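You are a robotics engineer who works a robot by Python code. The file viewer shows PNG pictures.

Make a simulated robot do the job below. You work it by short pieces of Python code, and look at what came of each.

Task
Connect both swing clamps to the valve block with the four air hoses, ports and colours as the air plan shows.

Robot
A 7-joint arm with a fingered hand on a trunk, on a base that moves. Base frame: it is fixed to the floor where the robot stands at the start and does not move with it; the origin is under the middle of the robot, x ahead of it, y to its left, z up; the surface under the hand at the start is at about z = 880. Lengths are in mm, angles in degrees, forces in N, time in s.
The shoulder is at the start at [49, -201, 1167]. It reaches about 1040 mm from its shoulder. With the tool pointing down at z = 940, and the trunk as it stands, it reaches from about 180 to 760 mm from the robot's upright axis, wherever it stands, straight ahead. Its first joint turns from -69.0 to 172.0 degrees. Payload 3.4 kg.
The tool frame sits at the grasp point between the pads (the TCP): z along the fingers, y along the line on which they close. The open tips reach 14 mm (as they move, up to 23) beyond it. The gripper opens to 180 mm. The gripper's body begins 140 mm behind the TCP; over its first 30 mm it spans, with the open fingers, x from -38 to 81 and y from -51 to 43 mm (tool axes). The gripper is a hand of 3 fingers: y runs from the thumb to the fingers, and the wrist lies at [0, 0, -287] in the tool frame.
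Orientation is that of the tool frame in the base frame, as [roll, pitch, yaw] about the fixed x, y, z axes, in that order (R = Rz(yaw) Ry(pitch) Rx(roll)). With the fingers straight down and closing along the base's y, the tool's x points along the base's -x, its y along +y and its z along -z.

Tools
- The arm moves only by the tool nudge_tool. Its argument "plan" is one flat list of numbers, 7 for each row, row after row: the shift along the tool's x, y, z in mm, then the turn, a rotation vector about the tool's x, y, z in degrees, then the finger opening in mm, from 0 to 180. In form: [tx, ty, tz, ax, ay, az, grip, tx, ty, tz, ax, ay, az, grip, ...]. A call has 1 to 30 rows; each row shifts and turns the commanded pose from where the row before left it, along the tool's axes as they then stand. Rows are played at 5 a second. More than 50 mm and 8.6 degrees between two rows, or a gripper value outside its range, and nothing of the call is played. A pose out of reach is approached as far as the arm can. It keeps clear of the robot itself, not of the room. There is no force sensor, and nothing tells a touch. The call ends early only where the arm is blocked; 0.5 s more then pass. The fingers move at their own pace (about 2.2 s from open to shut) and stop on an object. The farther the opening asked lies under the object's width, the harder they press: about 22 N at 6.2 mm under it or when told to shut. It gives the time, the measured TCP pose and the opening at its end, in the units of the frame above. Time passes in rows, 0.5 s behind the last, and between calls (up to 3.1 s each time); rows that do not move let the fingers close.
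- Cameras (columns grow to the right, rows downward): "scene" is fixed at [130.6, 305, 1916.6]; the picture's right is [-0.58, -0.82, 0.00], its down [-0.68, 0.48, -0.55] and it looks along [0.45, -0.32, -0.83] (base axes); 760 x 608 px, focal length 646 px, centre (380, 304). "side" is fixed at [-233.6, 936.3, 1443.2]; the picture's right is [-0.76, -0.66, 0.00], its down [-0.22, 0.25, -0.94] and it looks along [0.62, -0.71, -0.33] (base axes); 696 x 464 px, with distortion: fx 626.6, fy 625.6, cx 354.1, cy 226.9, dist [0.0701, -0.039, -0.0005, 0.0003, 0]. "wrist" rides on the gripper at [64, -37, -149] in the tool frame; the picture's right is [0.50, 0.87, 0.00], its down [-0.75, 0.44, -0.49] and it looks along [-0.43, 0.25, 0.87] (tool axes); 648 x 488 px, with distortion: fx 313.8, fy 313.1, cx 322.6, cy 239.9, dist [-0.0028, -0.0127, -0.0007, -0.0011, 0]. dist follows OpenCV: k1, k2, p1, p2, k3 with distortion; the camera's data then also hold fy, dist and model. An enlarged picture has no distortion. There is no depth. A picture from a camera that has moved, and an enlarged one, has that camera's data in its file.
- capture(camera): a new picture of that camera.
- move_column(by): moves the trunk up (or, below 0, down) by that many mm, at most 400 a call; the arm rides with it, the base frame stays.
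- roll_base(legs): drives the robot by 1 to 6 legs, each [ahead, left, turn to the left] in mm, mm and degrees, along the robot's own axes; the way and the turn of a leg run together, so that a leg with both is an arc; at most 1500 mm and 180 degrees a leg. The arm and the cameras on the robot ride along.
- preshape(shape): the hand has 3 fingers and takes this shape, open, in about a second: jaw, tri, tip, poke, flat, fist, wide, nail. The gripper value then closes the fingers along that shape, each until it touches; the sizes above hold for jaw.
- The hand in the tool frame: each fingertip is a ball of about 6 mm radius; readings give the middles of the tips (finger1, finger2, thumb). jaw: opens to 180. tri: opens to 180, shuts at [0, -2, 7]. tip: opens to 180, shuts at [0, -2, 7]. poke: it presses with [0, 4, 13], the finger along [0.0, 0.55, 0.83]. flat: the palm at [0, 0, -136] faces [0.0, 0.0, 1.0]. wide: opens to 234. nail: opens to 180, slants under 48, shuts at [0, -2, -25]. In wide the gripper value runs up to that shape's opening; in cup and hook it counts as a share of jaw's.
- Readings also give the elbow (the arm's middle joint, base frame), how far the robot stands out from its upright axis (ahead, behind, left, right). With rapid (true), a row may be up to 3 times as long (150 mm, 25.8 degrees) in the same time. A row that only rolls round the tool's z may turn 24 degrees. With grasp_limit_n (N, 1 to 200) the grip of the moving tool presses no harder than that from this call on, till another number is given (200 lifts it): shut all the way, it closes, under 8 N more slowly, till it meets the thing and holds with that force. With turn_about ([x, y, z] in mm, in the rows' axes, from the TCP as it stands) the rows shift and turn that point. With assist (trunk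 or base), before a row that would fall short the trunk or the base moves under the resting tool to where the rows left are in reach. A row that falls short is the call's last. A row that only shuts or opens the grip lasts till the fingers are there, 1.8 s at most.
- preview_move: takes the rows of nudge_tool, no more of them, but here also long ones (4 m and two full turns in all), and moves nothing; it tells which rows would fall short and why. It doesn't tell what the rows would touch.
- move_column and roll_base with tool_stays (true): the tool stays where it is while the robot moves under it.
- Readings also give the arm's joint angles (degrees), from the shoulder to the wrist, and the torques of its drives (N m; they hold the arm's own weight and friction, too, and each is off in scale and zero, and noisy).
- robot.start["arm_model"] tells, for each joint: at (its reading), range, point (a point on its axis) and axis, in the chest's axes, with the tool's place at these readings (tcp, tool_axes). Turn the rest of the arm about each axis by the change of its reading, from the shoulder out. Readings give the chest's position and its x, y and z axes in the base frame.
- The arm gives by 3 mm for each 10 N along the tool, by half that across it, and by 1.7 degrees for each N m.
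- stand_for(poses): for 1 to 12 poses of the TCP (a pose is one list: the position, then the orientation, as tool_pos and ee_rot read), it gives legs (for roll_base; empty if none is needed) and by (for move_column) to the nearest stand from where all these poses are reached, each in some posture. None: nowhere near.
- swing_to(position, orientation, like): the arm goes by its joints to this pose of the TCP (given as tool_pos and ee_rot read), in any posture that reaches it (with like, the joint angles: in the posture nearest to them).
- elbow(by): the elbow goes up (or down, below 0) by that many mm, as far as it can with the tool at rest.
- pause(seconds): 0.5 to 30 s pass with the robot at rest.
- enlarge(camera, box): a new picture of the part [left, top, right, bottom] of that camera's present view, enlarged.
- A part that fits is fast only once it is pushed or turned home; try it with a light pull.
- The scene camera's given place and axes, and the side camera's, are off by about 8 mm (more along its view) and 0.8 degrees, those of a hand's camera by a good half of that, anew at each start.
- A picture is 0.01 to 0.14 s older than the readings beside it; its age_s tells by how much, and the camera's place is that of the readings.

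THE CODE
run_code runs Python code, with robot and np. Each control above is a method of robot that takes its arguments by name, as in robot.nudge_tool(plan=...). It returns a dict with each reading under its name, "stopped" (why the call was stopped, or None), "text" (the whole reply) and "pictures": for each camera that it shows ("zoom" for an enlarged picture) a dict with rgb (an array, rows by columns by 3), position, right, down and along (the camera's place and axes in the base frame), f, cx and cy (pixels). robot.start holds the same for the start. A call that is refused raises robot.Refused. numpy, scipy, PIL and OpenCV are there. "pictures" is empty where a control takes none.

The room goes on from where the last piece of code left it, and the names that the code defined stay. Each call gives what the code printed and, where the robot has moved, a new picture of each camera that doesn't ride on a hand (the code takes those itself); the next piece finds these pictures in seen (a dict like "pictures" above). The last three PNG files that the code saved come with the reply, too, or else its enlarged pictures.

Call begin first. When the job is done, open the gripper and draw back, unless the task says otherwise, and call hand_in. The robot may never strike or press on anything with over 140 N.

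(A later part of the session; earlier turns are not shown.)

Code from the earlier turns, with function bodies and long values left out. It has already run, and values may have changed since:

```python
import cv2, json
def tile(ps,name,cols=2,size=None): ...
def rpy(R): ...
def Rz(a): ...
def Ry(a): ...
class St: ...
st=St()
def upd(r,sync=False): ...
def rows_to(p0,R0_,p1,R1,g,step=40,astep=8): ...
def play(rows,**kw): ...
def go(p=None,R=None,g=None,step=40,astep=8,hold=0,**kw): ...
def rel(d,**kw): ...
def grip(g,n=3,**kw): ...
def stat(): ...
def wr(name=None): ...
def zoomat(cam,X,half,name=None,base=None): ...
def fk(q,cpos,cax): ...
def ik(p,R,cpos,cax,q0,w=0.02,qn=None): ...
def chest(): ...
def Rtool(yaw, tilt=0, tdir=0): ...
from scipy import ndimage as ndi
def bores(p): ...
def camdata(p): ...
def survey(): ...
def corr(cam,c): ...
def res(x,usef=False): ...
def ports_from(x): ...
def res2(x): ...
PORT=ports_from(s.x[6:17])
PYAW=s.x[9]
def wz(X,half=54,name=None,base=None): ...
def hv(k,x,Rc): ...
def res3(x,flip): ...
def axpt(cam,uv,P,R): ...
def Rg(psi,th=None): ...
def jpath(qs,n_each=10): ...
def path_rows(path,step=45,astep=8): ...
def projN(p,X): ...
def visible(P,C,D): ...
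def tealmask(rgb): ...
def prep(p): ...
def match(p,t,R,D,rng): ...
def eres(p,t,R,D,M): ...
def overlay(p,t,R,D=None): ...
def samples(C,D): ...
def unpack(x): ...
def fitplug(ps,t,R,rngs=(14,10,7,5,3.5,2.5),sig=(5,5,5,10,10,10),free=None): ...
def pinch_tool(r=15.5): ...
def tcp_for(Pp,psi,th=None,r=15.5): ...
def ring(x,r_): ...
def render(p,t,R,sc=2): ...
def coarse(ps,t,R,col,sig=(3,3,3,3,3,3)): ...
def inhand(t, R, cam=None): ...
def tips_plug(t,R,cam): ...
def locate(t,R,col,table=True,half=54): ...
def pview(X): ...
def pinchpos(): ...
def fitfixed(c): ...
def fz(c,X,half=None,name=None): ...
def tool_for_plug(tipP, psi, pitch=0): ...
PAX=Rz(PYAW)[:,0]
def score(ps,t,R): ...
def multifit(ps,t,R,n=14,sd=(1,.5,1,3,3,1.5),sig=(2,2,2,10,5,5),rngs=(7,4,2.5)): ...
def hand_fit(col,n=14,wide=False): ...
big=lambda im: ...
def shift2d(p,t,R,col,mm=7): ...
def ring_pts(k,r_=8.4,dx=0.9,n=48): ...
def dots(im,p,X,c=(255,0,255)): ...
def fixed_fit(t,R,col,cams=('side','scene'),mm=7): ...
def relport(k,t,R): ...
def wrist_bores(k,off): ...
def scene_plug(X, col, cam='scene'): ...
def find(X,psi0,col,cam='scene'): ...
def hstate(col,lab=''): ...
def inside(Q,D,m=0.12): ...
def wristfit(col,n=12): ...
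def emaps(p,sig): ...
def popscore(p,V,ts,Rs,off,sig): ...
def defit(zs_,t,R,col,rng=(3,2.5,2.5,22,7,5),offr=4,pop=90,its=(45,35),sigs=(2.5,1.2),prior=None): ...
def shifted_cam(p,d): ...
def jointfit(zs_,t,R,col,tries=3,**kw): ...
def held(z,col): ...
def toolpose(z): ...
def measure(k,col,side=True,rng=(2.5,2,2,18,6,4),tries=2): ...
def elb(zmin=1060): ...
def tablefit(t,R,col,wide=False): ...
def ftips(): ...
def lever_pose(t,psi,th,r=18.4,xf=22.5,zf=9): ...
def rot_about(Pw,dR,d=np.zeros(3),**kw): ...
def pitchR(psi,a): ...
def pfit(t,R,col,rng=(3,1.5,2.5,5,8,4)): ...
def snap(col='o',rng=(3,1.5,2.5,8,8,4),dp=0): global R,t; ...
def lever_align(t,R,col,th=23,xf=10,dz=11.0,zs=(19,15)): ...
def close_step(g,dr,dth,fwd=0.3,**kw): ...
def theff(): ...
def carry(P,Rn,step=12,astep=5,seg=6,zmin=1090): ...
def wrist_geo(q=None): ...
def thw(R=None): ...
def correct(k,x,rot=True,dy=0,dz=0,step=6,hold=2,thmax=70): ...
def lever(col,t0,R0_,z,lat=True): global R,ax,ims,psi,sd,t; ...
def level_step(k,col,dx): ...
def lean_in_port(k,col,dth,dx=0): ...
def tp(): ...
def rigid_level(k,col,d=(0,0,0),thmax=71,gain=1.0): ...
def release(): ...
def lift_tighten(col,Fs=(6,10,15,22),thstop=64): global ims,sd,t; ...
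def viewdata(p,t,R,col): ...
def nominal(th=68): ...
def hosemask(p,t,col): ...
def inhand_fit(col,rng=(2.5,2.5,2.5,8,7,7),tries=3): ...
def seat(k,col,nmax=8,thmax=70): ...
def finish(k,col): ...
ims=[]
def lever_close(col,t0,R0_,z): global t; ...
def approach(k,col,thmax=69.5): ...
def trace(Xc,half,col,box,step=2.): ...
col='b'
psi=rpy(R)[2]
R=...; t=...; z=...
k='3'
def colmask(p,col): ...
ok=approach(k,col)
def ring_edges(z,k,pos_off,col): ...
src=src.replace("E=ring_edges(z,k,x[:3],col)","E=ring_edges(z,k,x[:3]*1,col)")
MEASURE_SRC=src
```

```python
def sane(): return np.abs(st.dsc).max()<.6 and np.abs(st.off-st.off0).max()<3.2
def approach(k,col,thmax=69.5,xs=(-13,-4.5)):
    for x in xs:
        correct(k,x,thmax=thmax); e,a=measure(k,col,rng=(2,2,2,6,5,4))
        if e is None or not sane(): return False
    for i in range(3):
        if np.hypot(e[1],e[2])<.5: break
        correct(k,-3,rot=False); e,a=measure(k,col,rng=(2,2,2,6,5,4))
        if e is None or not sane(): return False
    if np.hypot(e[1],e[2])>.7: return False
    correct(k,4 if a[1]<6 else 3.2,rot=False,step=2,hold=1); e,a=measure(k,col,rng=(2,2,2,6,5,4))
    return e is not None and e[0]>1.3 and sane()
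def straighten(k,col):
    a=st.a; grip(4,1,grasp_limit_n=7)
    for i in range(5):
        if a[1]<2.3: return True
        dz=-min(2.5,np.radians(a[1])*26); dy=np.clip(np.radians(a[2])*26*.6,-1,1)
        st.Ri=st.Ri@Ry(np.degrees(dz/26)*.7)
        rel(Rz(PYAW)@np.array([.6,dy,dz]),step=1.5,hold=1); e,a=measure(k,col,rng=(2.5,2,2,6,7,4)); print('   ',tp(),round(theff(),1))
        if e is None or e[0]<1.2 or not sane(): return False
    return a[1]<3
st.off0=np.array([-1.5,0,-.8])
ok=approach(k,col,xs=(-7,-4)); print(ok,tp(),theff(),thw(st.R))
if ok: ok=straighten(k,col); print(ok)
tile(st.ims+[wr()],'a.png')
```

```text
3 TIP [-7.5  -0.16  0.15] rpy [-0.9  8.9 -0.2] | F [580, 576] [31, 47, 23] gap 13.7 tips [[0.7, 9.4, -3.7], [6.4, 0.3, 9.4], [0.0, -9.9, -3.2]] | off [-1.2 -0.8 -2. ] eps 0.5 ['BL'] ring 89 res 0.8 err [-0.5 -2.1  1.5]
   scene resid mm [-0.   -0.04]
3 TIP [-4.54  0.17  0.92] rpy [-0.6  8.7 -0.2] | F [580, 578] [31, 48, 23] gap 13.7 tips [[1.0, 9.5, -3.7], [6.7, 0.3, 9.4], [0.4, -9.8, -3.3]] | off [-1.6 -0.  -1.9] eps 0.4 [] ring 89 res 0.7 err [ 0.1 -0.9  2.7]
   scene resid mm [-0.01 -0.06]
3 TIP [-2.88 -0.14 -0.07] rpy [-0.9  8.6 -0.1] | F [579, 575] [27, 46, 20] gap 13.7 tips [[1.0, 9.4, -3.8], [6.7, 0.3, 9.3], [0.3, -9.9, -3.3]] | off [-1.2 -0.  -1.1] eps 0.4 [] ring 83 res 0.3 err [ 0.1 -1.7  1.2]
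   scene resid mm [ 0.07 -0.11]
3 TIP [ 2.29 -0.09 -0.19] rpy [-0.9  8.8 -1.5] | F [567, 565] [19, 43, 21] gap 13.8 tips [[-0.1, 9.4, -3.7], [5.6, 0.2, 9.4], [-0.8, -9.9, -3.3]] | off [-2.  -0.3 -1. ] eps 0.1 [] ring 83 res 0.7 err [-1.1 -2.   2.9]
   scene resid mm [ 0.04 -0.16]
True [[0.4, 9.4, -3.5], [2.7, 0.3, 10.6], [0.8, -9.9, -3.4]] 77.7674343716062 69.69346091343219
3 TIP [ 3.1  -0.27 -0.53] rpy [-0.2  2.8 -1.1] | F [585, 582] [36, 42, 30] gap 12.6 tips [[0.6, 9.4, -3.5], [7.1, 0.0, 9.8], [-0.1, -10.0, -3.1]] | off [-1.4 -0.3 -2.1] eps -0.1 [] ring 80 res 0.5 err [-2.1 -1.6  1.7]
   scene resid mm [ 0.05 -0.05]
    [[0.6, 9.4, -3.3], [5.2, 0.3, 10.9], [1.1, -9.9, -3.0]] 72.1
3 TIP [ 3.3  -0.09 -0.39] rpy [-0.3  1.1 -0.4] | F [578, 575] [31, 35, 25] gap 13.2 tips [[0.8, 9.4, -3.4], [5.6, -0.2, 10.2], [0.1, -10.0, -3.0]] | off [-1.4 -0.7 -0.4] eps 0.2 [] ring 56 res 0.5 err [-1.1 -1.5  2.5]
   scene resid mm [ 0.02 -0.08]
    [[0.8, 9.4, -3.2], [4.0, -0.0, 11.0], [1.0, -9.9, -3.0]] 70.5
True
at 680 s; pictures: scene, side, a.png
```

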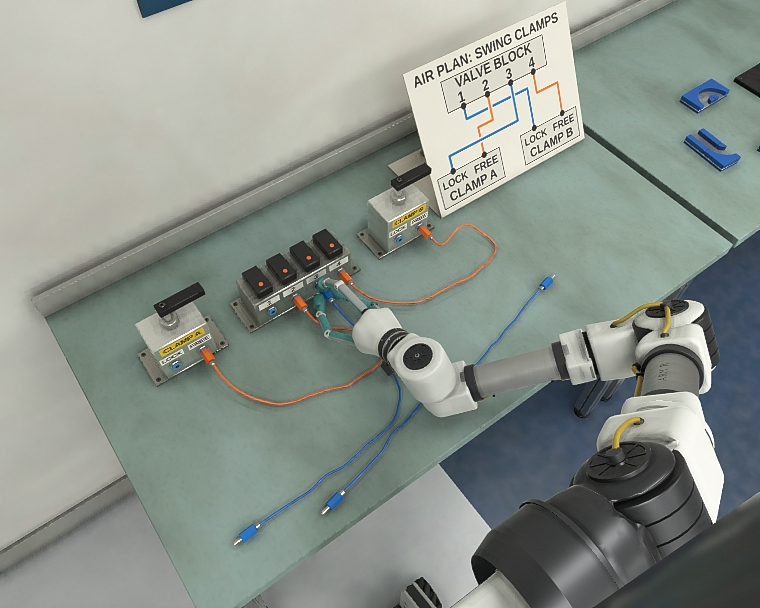

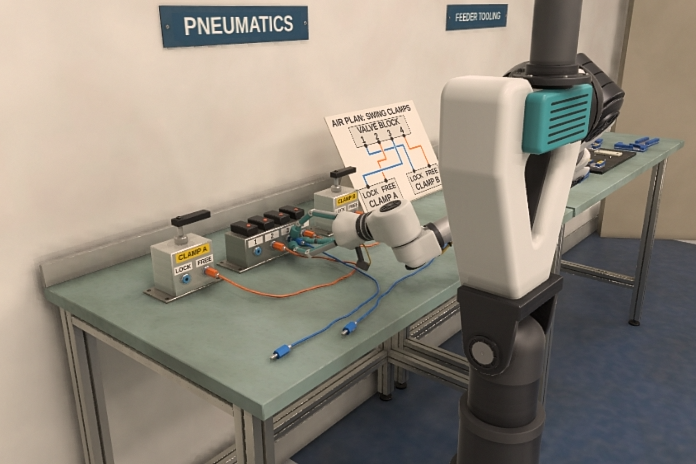

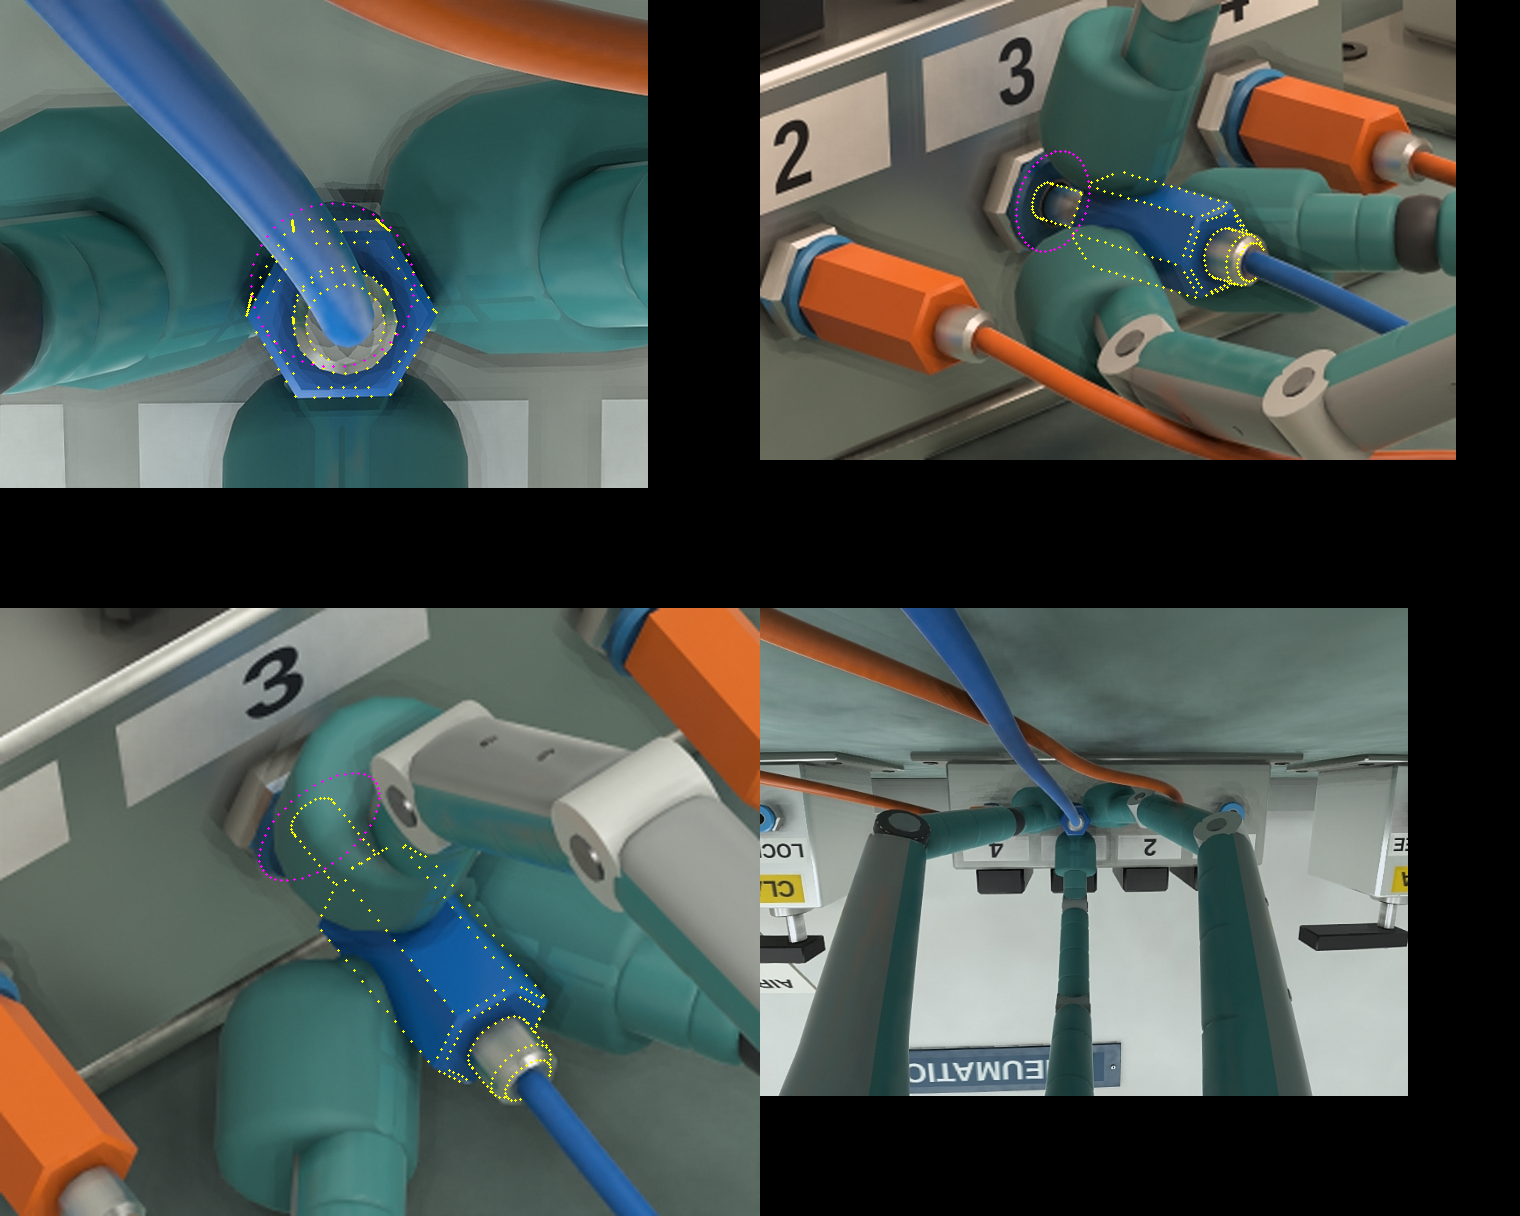

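```python
def release(g=23):
    rel(2*PAX,step=3); grip(g,3); rel(-22*PAX+[0,0,2],step=7); rel(-15*PAX+[0,0,60],step=12,hold=1); st.cp=st.p.copy(); st.cR=st.R.copy(); elb()
grip(4,1,grasp_limit_n=9)
e,a=level_step(k,col,2)
im=seat(k,col); print(st.e)
ok=False
if st.e[0]>13.2:
    ok=finish(k,col); print(ok); stat()
if ok:
    zs=fz('side',PORT[k],40); w=wr()
    go(np.array([620,-300,1080.]),Rg(20,25),step=25,astep=5,hold=1); stat(); print(st.r['elbow'])
    tile([w,zs,fz('scene',np.array([560,130,890.]),200),fz('side',np.array([560,130,890.]),140)],'a.png')
else: tile(im[-6:],'a.png',cols=3,size=(522,348))
```

```text
3 TIP [ 3.84 -0.06 -0.42] rpy [-0.8  1.  -0.5] | F [572, 569] [37, 33, 33] gap 13.3 tips [[1.9, 9.5, -3.9], [6.3, -0.5, 10.0], [1.6, -10.0, -2.2]] | off [-2.  -0.5 -0.9] eps 0.0 [] ring 27 res 0.6 err [-3.2 -0.7  2.3]
   scene resid mm [ 0.02 -0.11]
3 TIP [ 7.72  0.34 -0.26] rpy [-1.   0.8  0.3] | F [571, 569] [35, 32, 28] gap 13.3 tips [[1.6, 8.1, -4.6], [6.6, -0.8, 10.0], [1.9, -10.3, -2.2]] | off [-1.3 -0.3 -1.9] eps 0.4 [] ring 37 res 0.5 err [-2.3 -1.4  2.7]
   scene resid mm [ 0.01 -0.06]
3 TIP [ 7.74  0.06 -0.38] rpy [-1.4  2.4 -1.1] | F [545, 542] [30, 33, 25] gap 13.9 tips [[2.6, 7.8, -4.4], [6.5, -1.0, 9.5], [1.0, -8.9, -2.1]] | off [-1.5  0.5 -1. ] eps 0.1 [] ring 42 res 0.3 err [-3.5 -1.2  2.5]
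   scene resid mm [ 0.01 -0.06]
    [[2.8, 8.1, -3.7], [4.8, -1.0, 10.4], [1.9, -8.7, -2.2]] 71.7
3 TIP [ 8.7  -0.21 -1.13] rpy [-1.1  3.4 -1.9] | F [546, 545] [29, 29, 21] gap 13.9 tips [[3.1, 8.0, -3.9], [6.3, 0.1, 9.0], [1.5, -8.6, -1.6]] | off [-0.8 -0.6 -1.6] eps 0.2 [] ring 19 res 0.4 err [-4.3 -0.4  3.3]
   scene resid mm [ 0.09 -0.16]
    [[3.1, 8.4, -3.1], [4.4, 0.3, 10.1], [2.5, -8.4, -1.4]] 72.6
3 TIP [ 9.39  0.34 -0.03] rpy [-1.2  1.4 -0.6] | F [547, 541] [31, 34, 25] gap 13.9 tips [[3.5, 7.7, -4.4], [6.7, -0.2, 8.5], [2.0, -8.9, -2.2]] | off [-0.1 -0.7 -1.8] eps 0.4 [] ring 29 res 0.4 err [-4.9 -0.1  4.2]
   scene resid mm [ 0.06 -0.13]
    [[3.8, 8.0, -3.6], [5.3, -0.1, 9.4], [2.8, -8.7, -2.0]] 71.0
3 TIP [12.07 -0.1  -0.51] rpy [-1.7  1.6 -0.4] | F [553, 551] [30, 24, 26] gap 13.9 tips [[3.8, 7.8, -4.2], [7.0, -0.1, 8.6], [2.2, -8.9, -2.0]] | off [-0.3  0.1 -0.9] eps 0.1 [] ring 27 res 0.5 err [-4.5 -1.1  5.4]
   scene resid mm [0.1  0.01]
    [[4.0, 8.1, -3.3], [5.5, -0.1, 9.6], [3.0, -8.7, -1.9]] 71.2
3 TIP [14.07 -0.06 -0.68] rpy [-1.1  1.7 -0.1] | F [555, 553] [30, 29, 32] gap 14.0 tips [[4.2, 7.7, -4.2], [7.4, -0.2, 8.6], [2.6, -8.9, -2.0]] | off [-0.2  0.3 -1.3] eps 0.1 [] ring 23 res 0.3 err [-5.2 -1.3  6.1]
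   scene resid mm [ 0.05 -0.07]
    [[4.4, 8.0, -3.3], [5.8, -0.1, 9.7], [3.3, -8.8, -1.7]] 71.4
[14.07 -0.06 -0.68]
3 TIP [14.1   0.21 -0.38] rpy [-1.   1.1  0.3] | F [559, 558] [34, 26, 26] gap 14.5 tips [[3.6, 8.3, -4.7], [7.4, -0.2, 8.6], [2.7, -9.0, -2.1]] | off [-0.4  0.3 -1.3] eps 0.0 [] ring 24 res 0.4 err [-7.4 -1.5  6.2]
   scene resid mm [-0.02 -0.04]
3 TIP [14.07 -0.12 -0.28] rpy [-1.2  0.8 -0.2] | F [541, 540] [36, 23, 26] gap 13.8 tips [[3.4, 8.1, -3.7], [7.1, -0.9, 9.0], [1.9, -9.0, -2.3]] | off [-0.3 -0.8 -2.6] eps 0.2 [] ring 26 res 0.7 err [ 2.4 -1.2  3.5]
   scene resid mm [ 0.01 -0.07]
True
t 694.0 p [732.   -6.9 982.5] rpy [126.6  54.2 125.1] err [0. 0. 0.] [0. 0. 0.] gap 23.8 tips [[16.4, 8.6, 6.7], [-16.5, 9.2, 7.2], [-0.3, -17.6, 6.4]] q [41.2, 63.8, -82.6, 124.1, -26.6, -57.7, 38.2]
t 697.4 p [ 620.9 -300.7 1082.2] rpy [166.7  21.7 167.9] err [ 0.9 -0.7  2.2] [ 0.11 -0.26  0.46] gap 23.7 tips [[15.2, 9.0, 6.8], [-16.5, 9.2, 7.2], [-0.3, -17.6, 6.4]] q [63.5, 96.8, -57.7, 118.2, 93.7, -67.9, -57.8]
[137.2, -379.0, 1320.6]
at 697 s; pictures: scene, side, a.png
```

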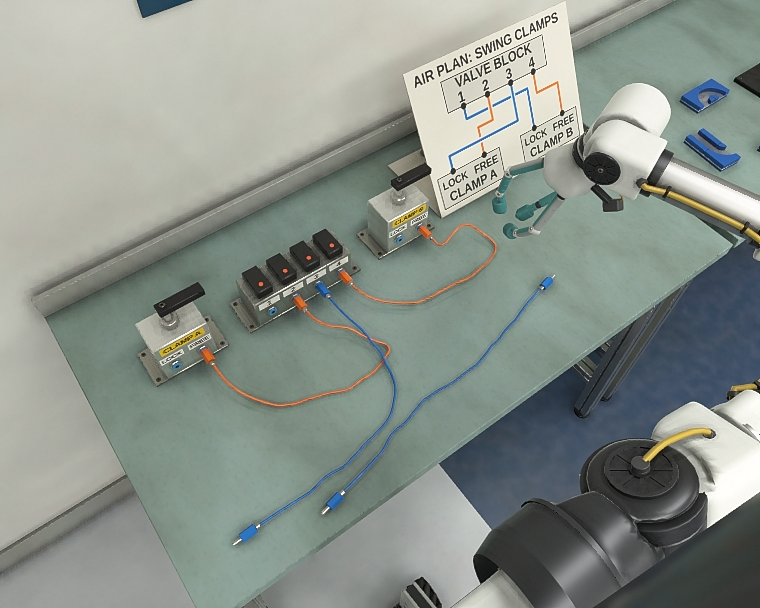

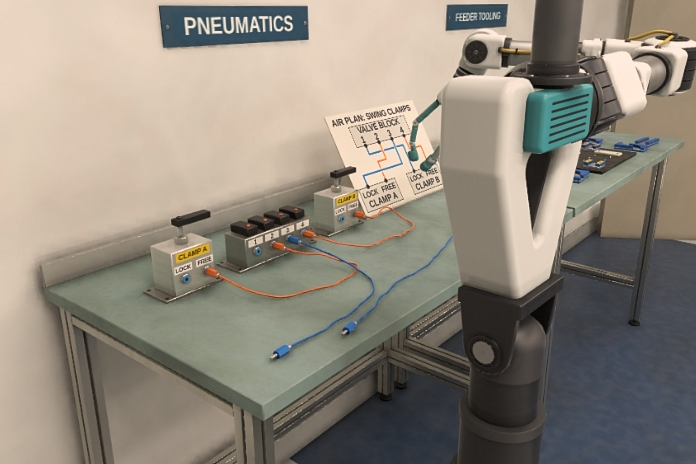

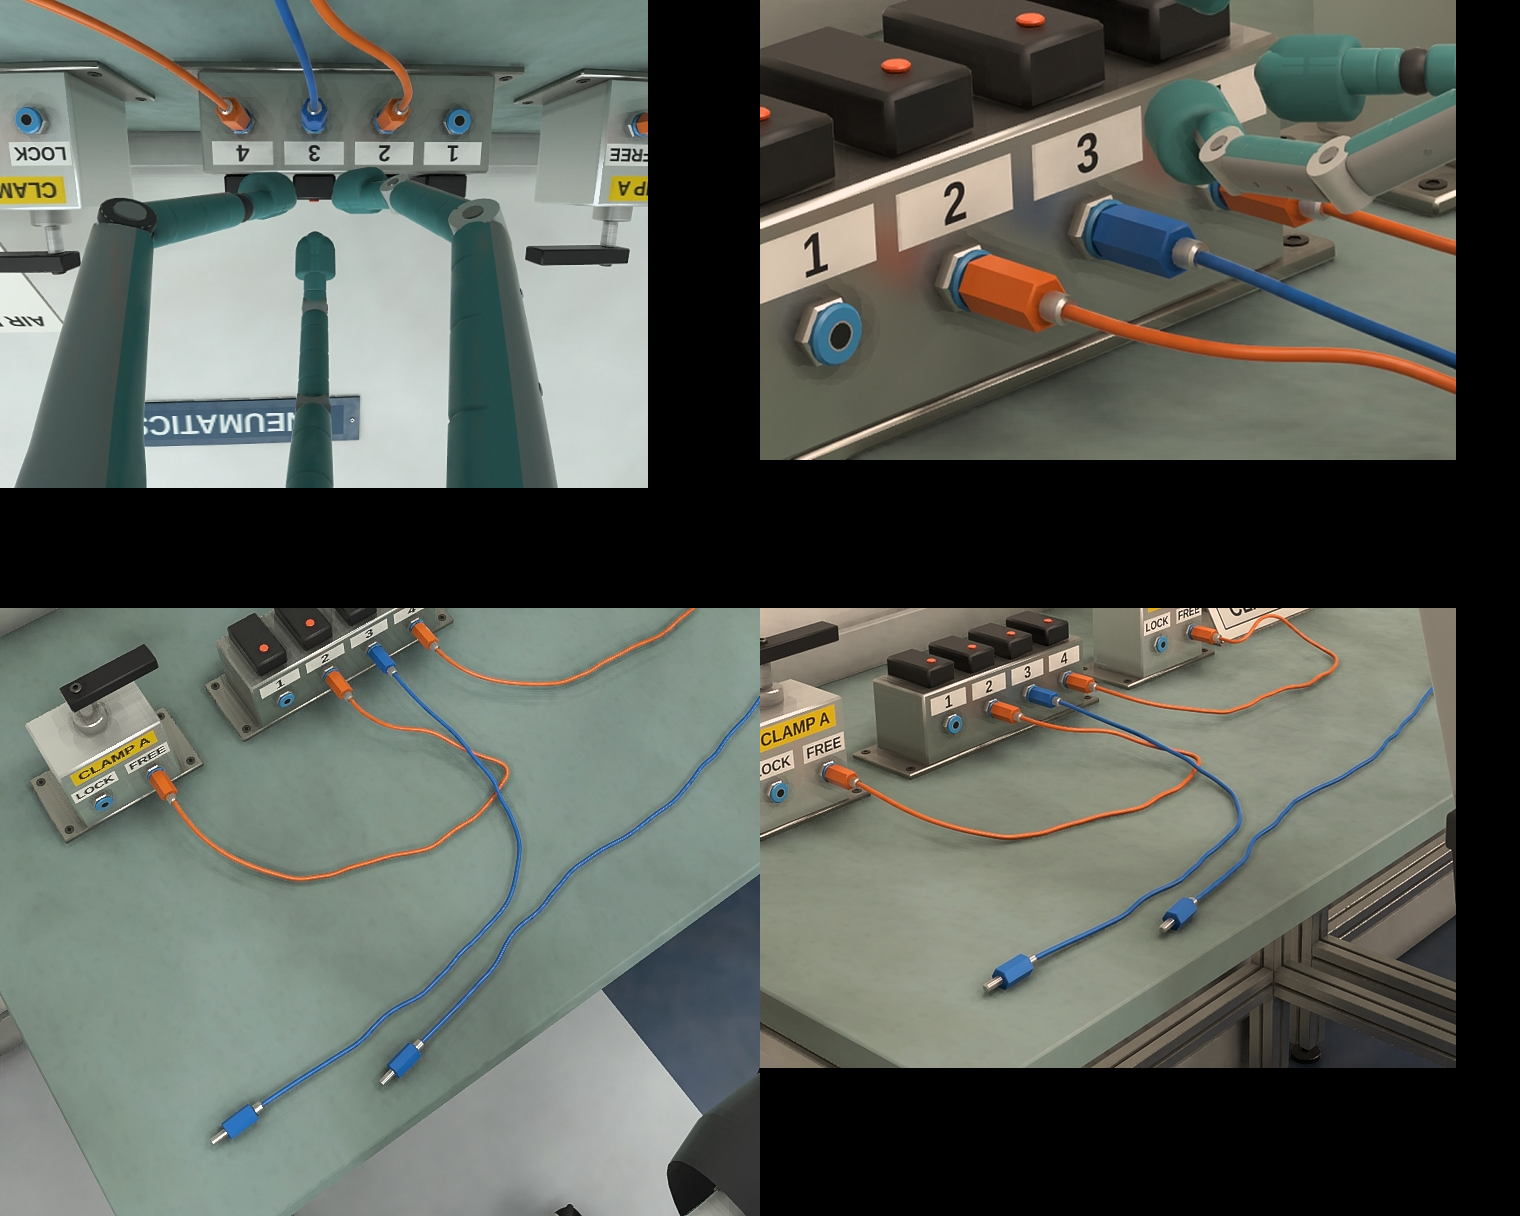

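```python
def pick(X,psi0,col,cam='scene',via=None):
    global t,R,psi,z
    st.aw=.8; st.cp=st.p.copy(); st.cR=st.R.copy()
    if cam: t,R=find(X,psi0,col,cam)
    else: t,R=np.array([X[0],X[1],887.]),Rz(psi0)
    psi=rpy(R)[2]
    P,Rn=lever_pose(np.array([t[0],t[1],886.9]),psi,23,xf=9.5,zf=30)
    rows=rows_to(st.cp,st.cR,P+[0,0,70],Rn,24,40,8); pv=robot.preview_move(plan=[float(x) for r in rows for x in r])['text']
    if 'every row' not in pv: print(pv); return False
    go(P+[0,0,70],Rn,g=24,step=30,astep=7,hold=1); st.cp=st.p.copy(); st.cR=st.R.copy(); stat(); print(st.r['elbow'])
    if st.bad or st.r['joint angles'][5]>-15: return False
    t,R,z=lever_align(t,R,col,xf=9.5); stat(); st.pim=[overlay(z,t,R)]
    if jointfit.sc[0]<55: return False
    st.cp=st.p.copy()
    ok=lever_close(col,t,R,z); st.pim+=[ims[0],ims[-1]]; T=np.array(tp())
    if not ok or (T[0][2]+T[2][2])/2>-1.6: return False
    st.aw=.4; lift_tighten(col,Fs=(6,10,14,18),thstop=57); st.pim+=ims[-3:]
    return held(st.zw,col)
col='b'; st.pim=[]
ok=pick([565,-381],-77,col); print(ok)
if st.pim: tile(st.pim,'a.png',cols=3,size=(486,366))
```

```text
found [ 565.13 -380.53  887.  ] -77.1 101
t 700.7 p [ 562.3 -370.1  987.7] rpy [168.2  19.7  70.5] err [0. 0. 0.] [0. 0. 0.] gap 23.9 tips [[16.0, 9.3, 7.5], [-16.5, 9.2, 7.2], [-0.3, -17.6, 6.4]] q [52.8, 87.6, -62.1, 121.7, 62.1, -91.4, 52.9]
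[191.4, -376.0, 1281.6]
[ 564.88 -383.37  887.32] [ -0.17   0.4  -77.11] [416, 416] [88]
-0.1 -0.7 [ 565.79 -381.37  887.61] [  0.05   0.6  -77.22] [80] [[-16.1, 17.0, 6.9], [9.5, 0.7, 18.5], [-15.9, -14.5, 8.2]]
-0.3 0 [ 565.02 -382.66  887.21] [ -0.     0.46 -77.13] [86] [[-16.3, 16.3, 4.6], [9.1, -0.2, 16.2], [-16.4, -15.1, 5.9]]
t 704.5 p [ 563.5 -371.   902.4] rpy [167.7  20.6  70.3] err [ 0.51 -1.03 -0.33] [-0.22  0.14  0.07] gap 23.9 tips [[16.0, 9.3, 7.5], [-16.5, 9.2, 7.2], [-0.3, -17.6, 6.4]] q [49.2, 84.5, -71.6, 118.0, 53.1, -82.2, 57.9]
rpy [ -0.2  16.7 -77.3] z 890.2 [291, 289] [74] tips [[-10.8, 16.4, -5.6], [9.9, 0.7, 11.3], [-11.1, -15.0, -4.3]] gap 24.1 err [0.1 0.3 1.4]
   r [18.5, 17.5, 17.6]
rpy [ -0.4  16.8 -78.3] z 890.0 [300, 298] [82] tips [[-7.4, 13.8, -4.3], [11.3, 0.1, 12.9], [-6.0, -12.6, -4.2]] gap 19.1 err [0.2 0.1 1. ]
   r [15.8, 16.9, 15.1]
rpy [ -0.8  16.9 -78.5] z 889.9 [268, 268] [66] tips [[-2.5, 11.3, -2.7], [11.1, -0.1, 11.7], [-3.7, -11.2, -3.2]] gap 17.3 err [-1.1 -0.   0.9]
   r [12.8, 14.1, 13.0]
rpy [ -1.2  17.4 -79.7] z 891.1 [252, 247] [64] tips [[-2.8, 11.2, -3.1], [9.5, 0.4, 10.7], [-3.5, -11.3, -3.7]] gap 17.3 err [0.4 0.2 0.1]
   r [12.8, 12.6, 13.0]
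rpy [ -0.2  27.4 -78.8] z 898.2 [131, 131] [57] tips [[-4.2, 9.1, -3.1], [5.1, -0.1, 12.4], [-3.1, -11.4, -4.1]] gap 15.8 err [ 0.3 -0.2 -2.3]
   r [11.0, 12.0, 13.0]
theff 60.473823359715475
True
at 711 s; pictures: scene, side, a.png
```

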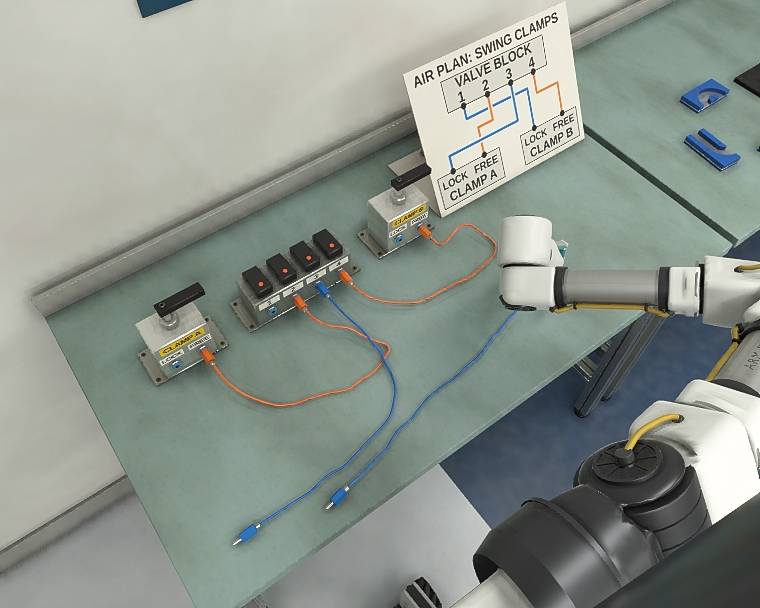

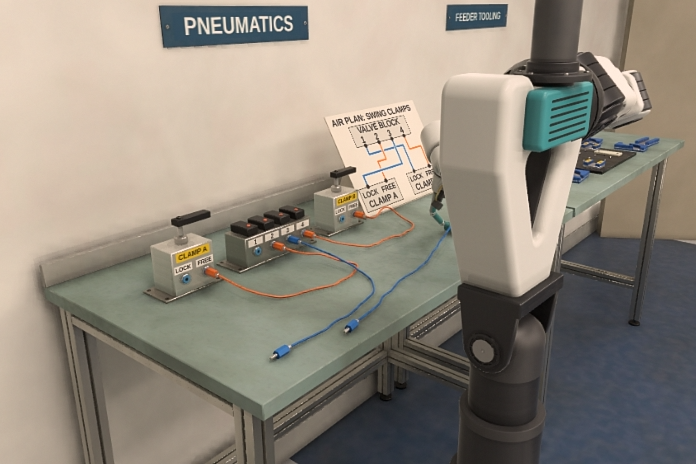

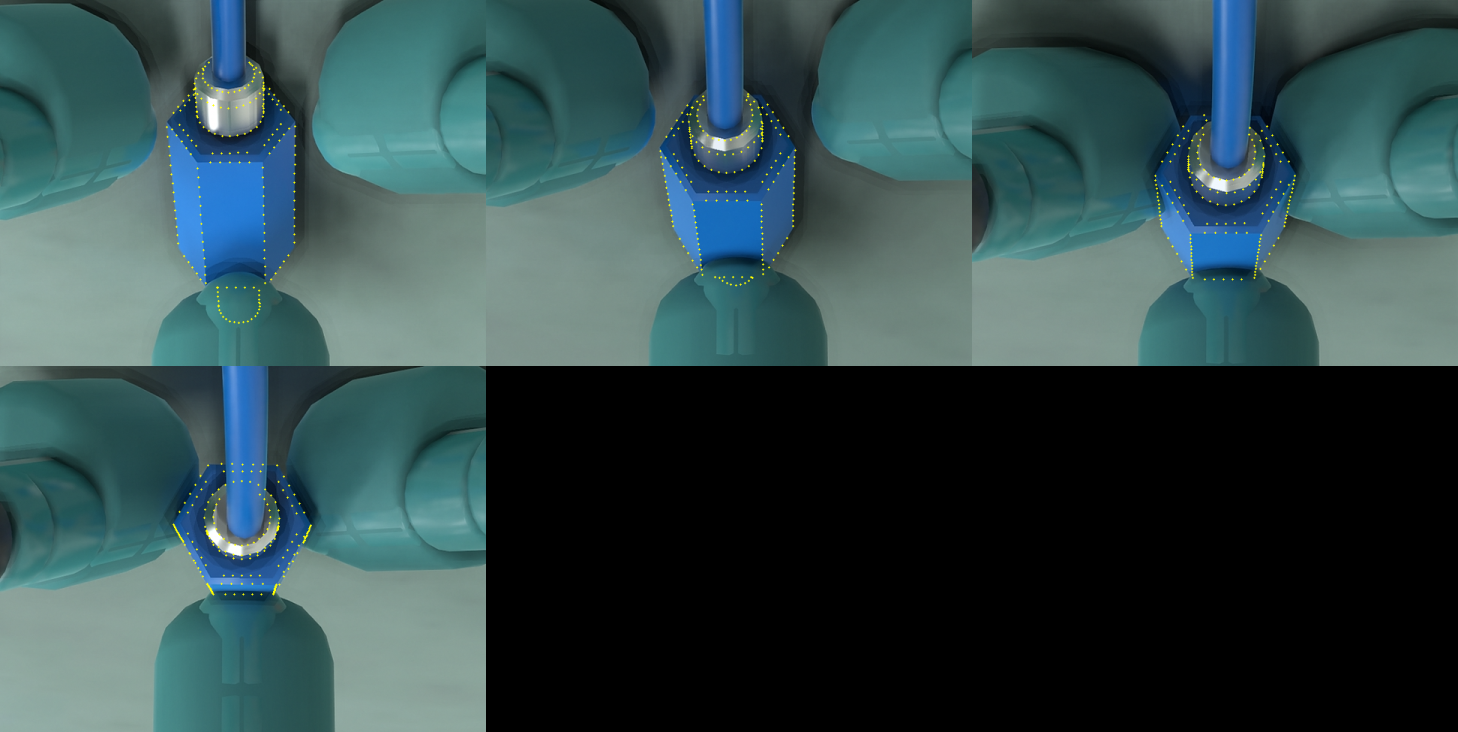

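```python
def bring(k,way):
    st.th=theff(); st.cp=st.p.copy(); st.cR=st.R.copy()
    rel([0,0,50],step=10)
    for X,h,p_ in way+[(PORT[k]-45*PAX+[0,0,45],PYAW,0),(PORT[k]-22*PAX+[0,0,22],PYAW,0)]:
        P,Rn=tool_for_plug(X,h,pitch=p_); carry(P,Rn); stat(); print(st.r['elbow'])
        if st.bad or st.r['joint angles'][5]>-10: return False
    grip(4,2); st.aw=.15; st.off=st.off0.copy(); e,a=measure(k,col,rng=(3,2,2,8,10,6),tries=3); print(theff(),thw(st.R),tp()); st.cp=st.p.copy()
    return e is not None
k='BL'; grip(4,3,grasp_limit_n=8)
ok=bring(k,[([640,-290,975],-45,20),([700,-205,975],-8,5)]); print(ok)
tile(st.ims+[wr()],'a.png')
```

```text
t 717.0 p [ 618.8 -270.3  991.5] rpy [156.5  33.6  98.7] err [-0.41 -0.68  0.61] [0.25 0.2  0.1 ] gap 15.9 tips [[10.8, 5.4, 6.1], [-9.7, 5.2, 7.3], [-0.3, -12.6, 6.0]] q [47.7, 83.8, -70.2, 135.9, 29.9, -84.9, 44.2]
[205.3, -373.9, 1257.8]
t 719.6 p [ 666.5 -200.2  982.1] rpy [144.2  45.1 127.7] err [-1.55  0.59 -0.72] [ 0.1   0.42 -0.07] gap 15.7 tips [[9.8, 6.0, 6.5], [-11.9, 5.3, 7.0], [-0.3, -12.6, 6.0]] q [37.9, 90.4, -77.0, 130.9, -6.8, -46.5, 39.1]
[170.6, -378.0, 1285.4]
t 720.8 p [ 710.4 -195.   969.5] rpy [138.7  48.6 133.4] err [-2.35 -0.03 -0.1 ] [ 0.15  0.3  -0.14] gap 15.7 tips [[9.8, 4.3, 5.5], [-11.9, 5.3, 7.0], [-0.3, -12.6, 6.0]] q [37.2, 87.3, -76.5, 118.3, -20.5, -30.0, 45.5]
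[181.7, -376.3, 1267.7]
t 721.9 p [ 734.  -193.8  947.8] rpy [138.7  48.6 133.3] err [-1.74  0.45  1.2 ] [ 0.15  0.29 -0.24] gap 15.7 tips [[11.2, 5.7, 6.3], [-10.6, 5.6, 6.8], [-0.3, -12.6, 6.0]] q [41.6, 82.7, -80.9, 113.0, -21.4, -29.4, 45.7]
[207.2, -370.7, 1241.8]
BL TIP [-24.98   2.04  19.53] rpy [-0.7  6.7  1.5] | F [644, 644, 643] [56, 53, 42] gap 15.7 tips [[-3.5, 10.6, -4.6], [6.2, -0.4, 11.6], [-3.4, -11.0, -3.7]] | off [-1.8 -0.4 -0.7] eps 0.7 [] ring 92 res 0.7 err [-1.5  2.1 -0.2]
   scene resid mm [ 0.02 -0.02]
66.67449691730428 60.195729816915446 [[-2.9, 10.7, -4.7], [4.9, -0.7, 12.1], [-3.0, -10.9, -4.3]]
True
at 722 s; pictures: scene, side, a.png
```

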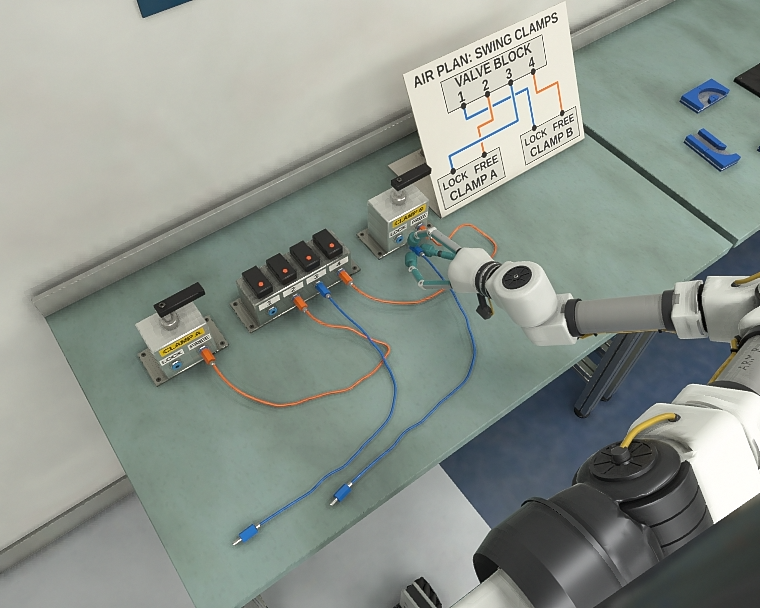

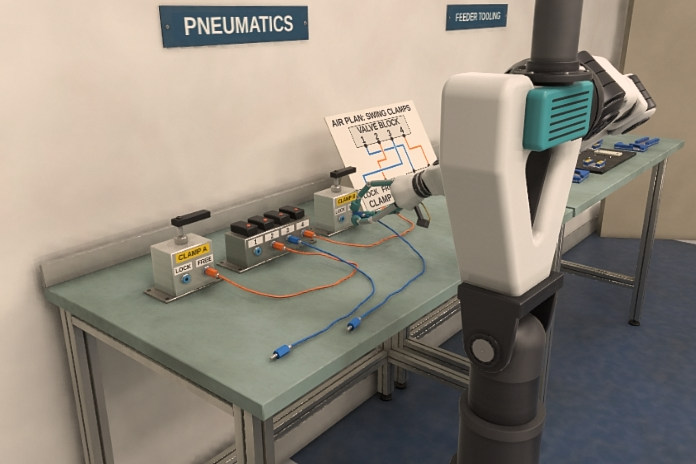

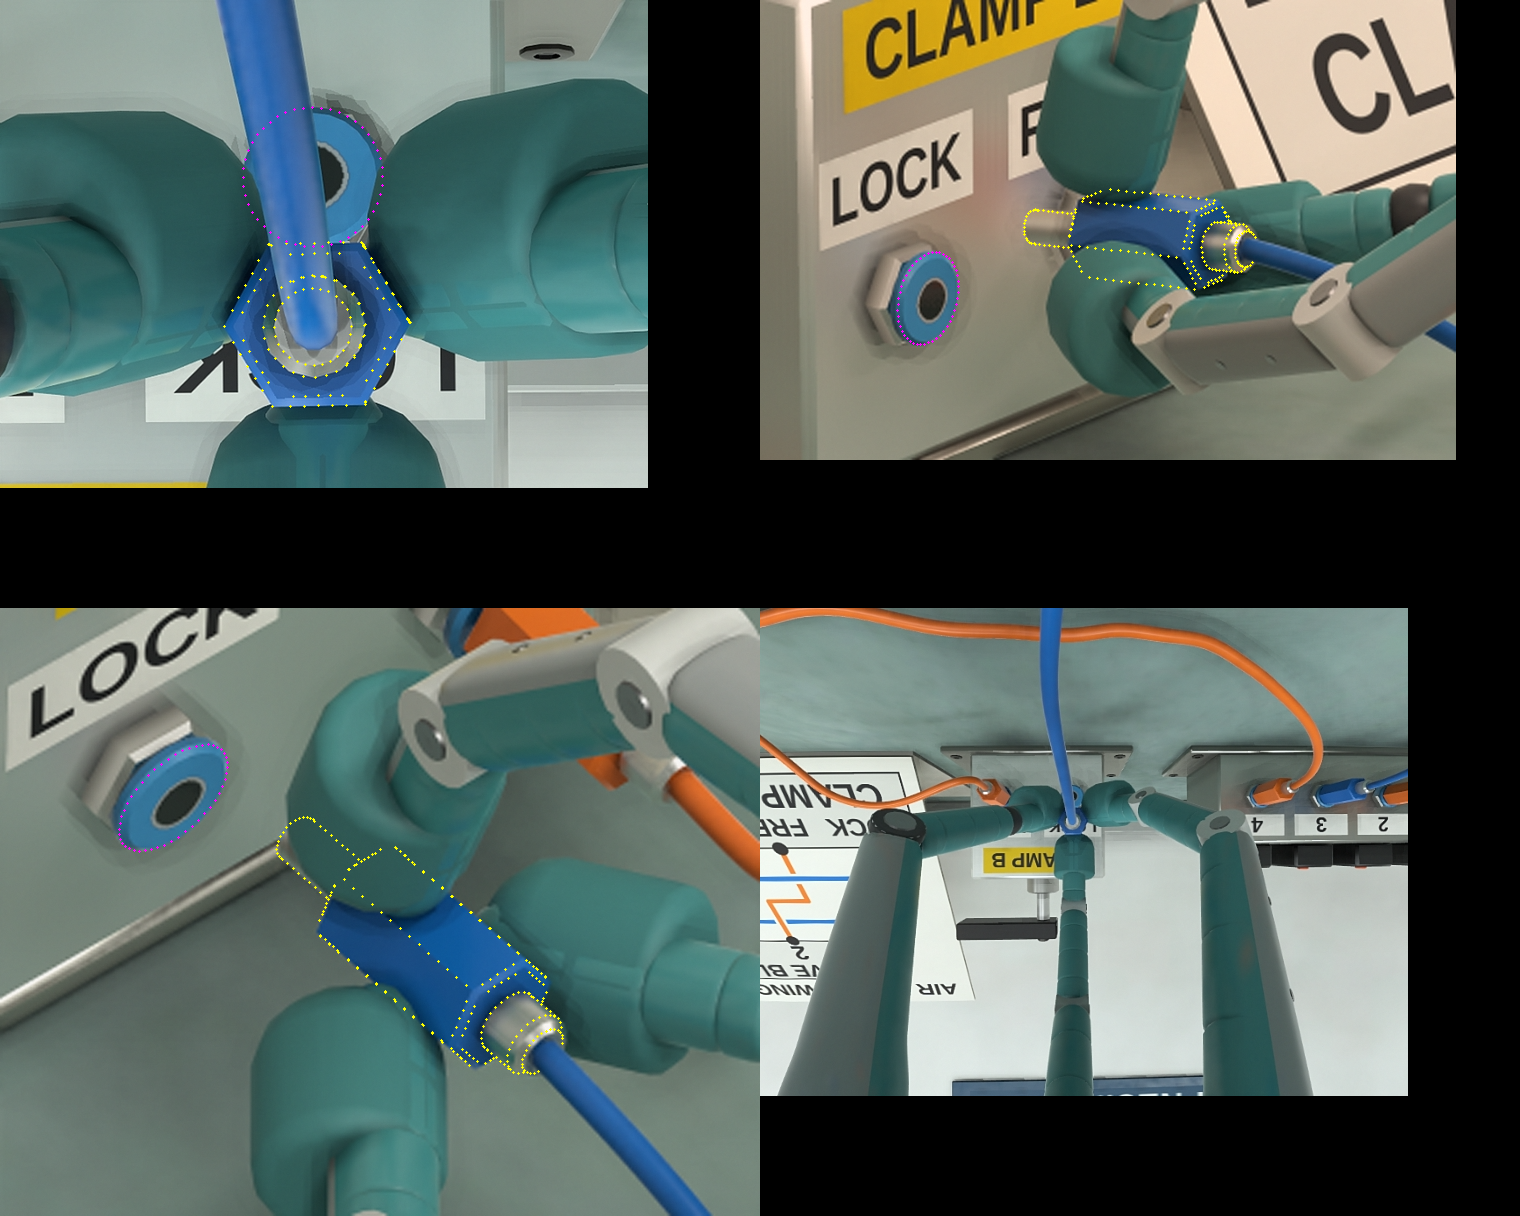

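```python
ok=approach(k,col); print(ok,tp(),theff(),thw(st.R))
if ok and st.a[1]>2.3: ok=straighten(k,col); print(ok)
tile(st.ims+[wr()],'a.png')
```

```text
BL TIP [-12.89  -1.64  -0.01] rpy [ 0.5  0.7 -0.7] | F [614, 613] [33, 46, 29] gap 15.5 tips [[-4.2, 9.9, -4.0], [5.8, -1.8, 10.8], [-3.8, -11.1, -3.8]] | off [-0.2  0.1 -1.8] eps -0.2 [] ring 42 res 0.5 err [ 0.5 -1.4 -0.1]
   scene resid mm [-0.02  0.  ]
BL TIP [-4.7  -0.23 -0.18] rpy [0.7 0.3 0.2] | F [630, 629] [42, 57, 34] gap 15.5 tips [[-3.8, 9.9, -4.1], [6.2, -1.9, 10.7], [-3.4, -11.1, -3.9]] | off [-1.   0.8 -1.2] eps -0.2 [] ring 22 res 0.3 err [-0.2 -1.9  1.3]
   scene resid mm [ 0.05 -0.06]
BL TIP [2.56 0.07 0.17] rpy [-0.5  2.  -1.3] | F [615, 614] [44, 51, 34] gap 15.5 tips [[-3.6, 10.1, -4.0], [6.4, -1.7, 10.8], [-3.2, -10.9, -3.8]] | off [-1.6  1.2 -0.5] eps -0.7 [] ring 34 res 1.0 err [-0.9 -3.5  0.5]
   scene resid mm [ 0.03 -0.05]
True [[-3.2, 10.0, -4.4], [4.6, -1.7, 11.7], [-2.3, -11.0, -4.4]] 69.68730747198774 67.59785195365745
at 727 s; pictures: scene, side, a.png
```

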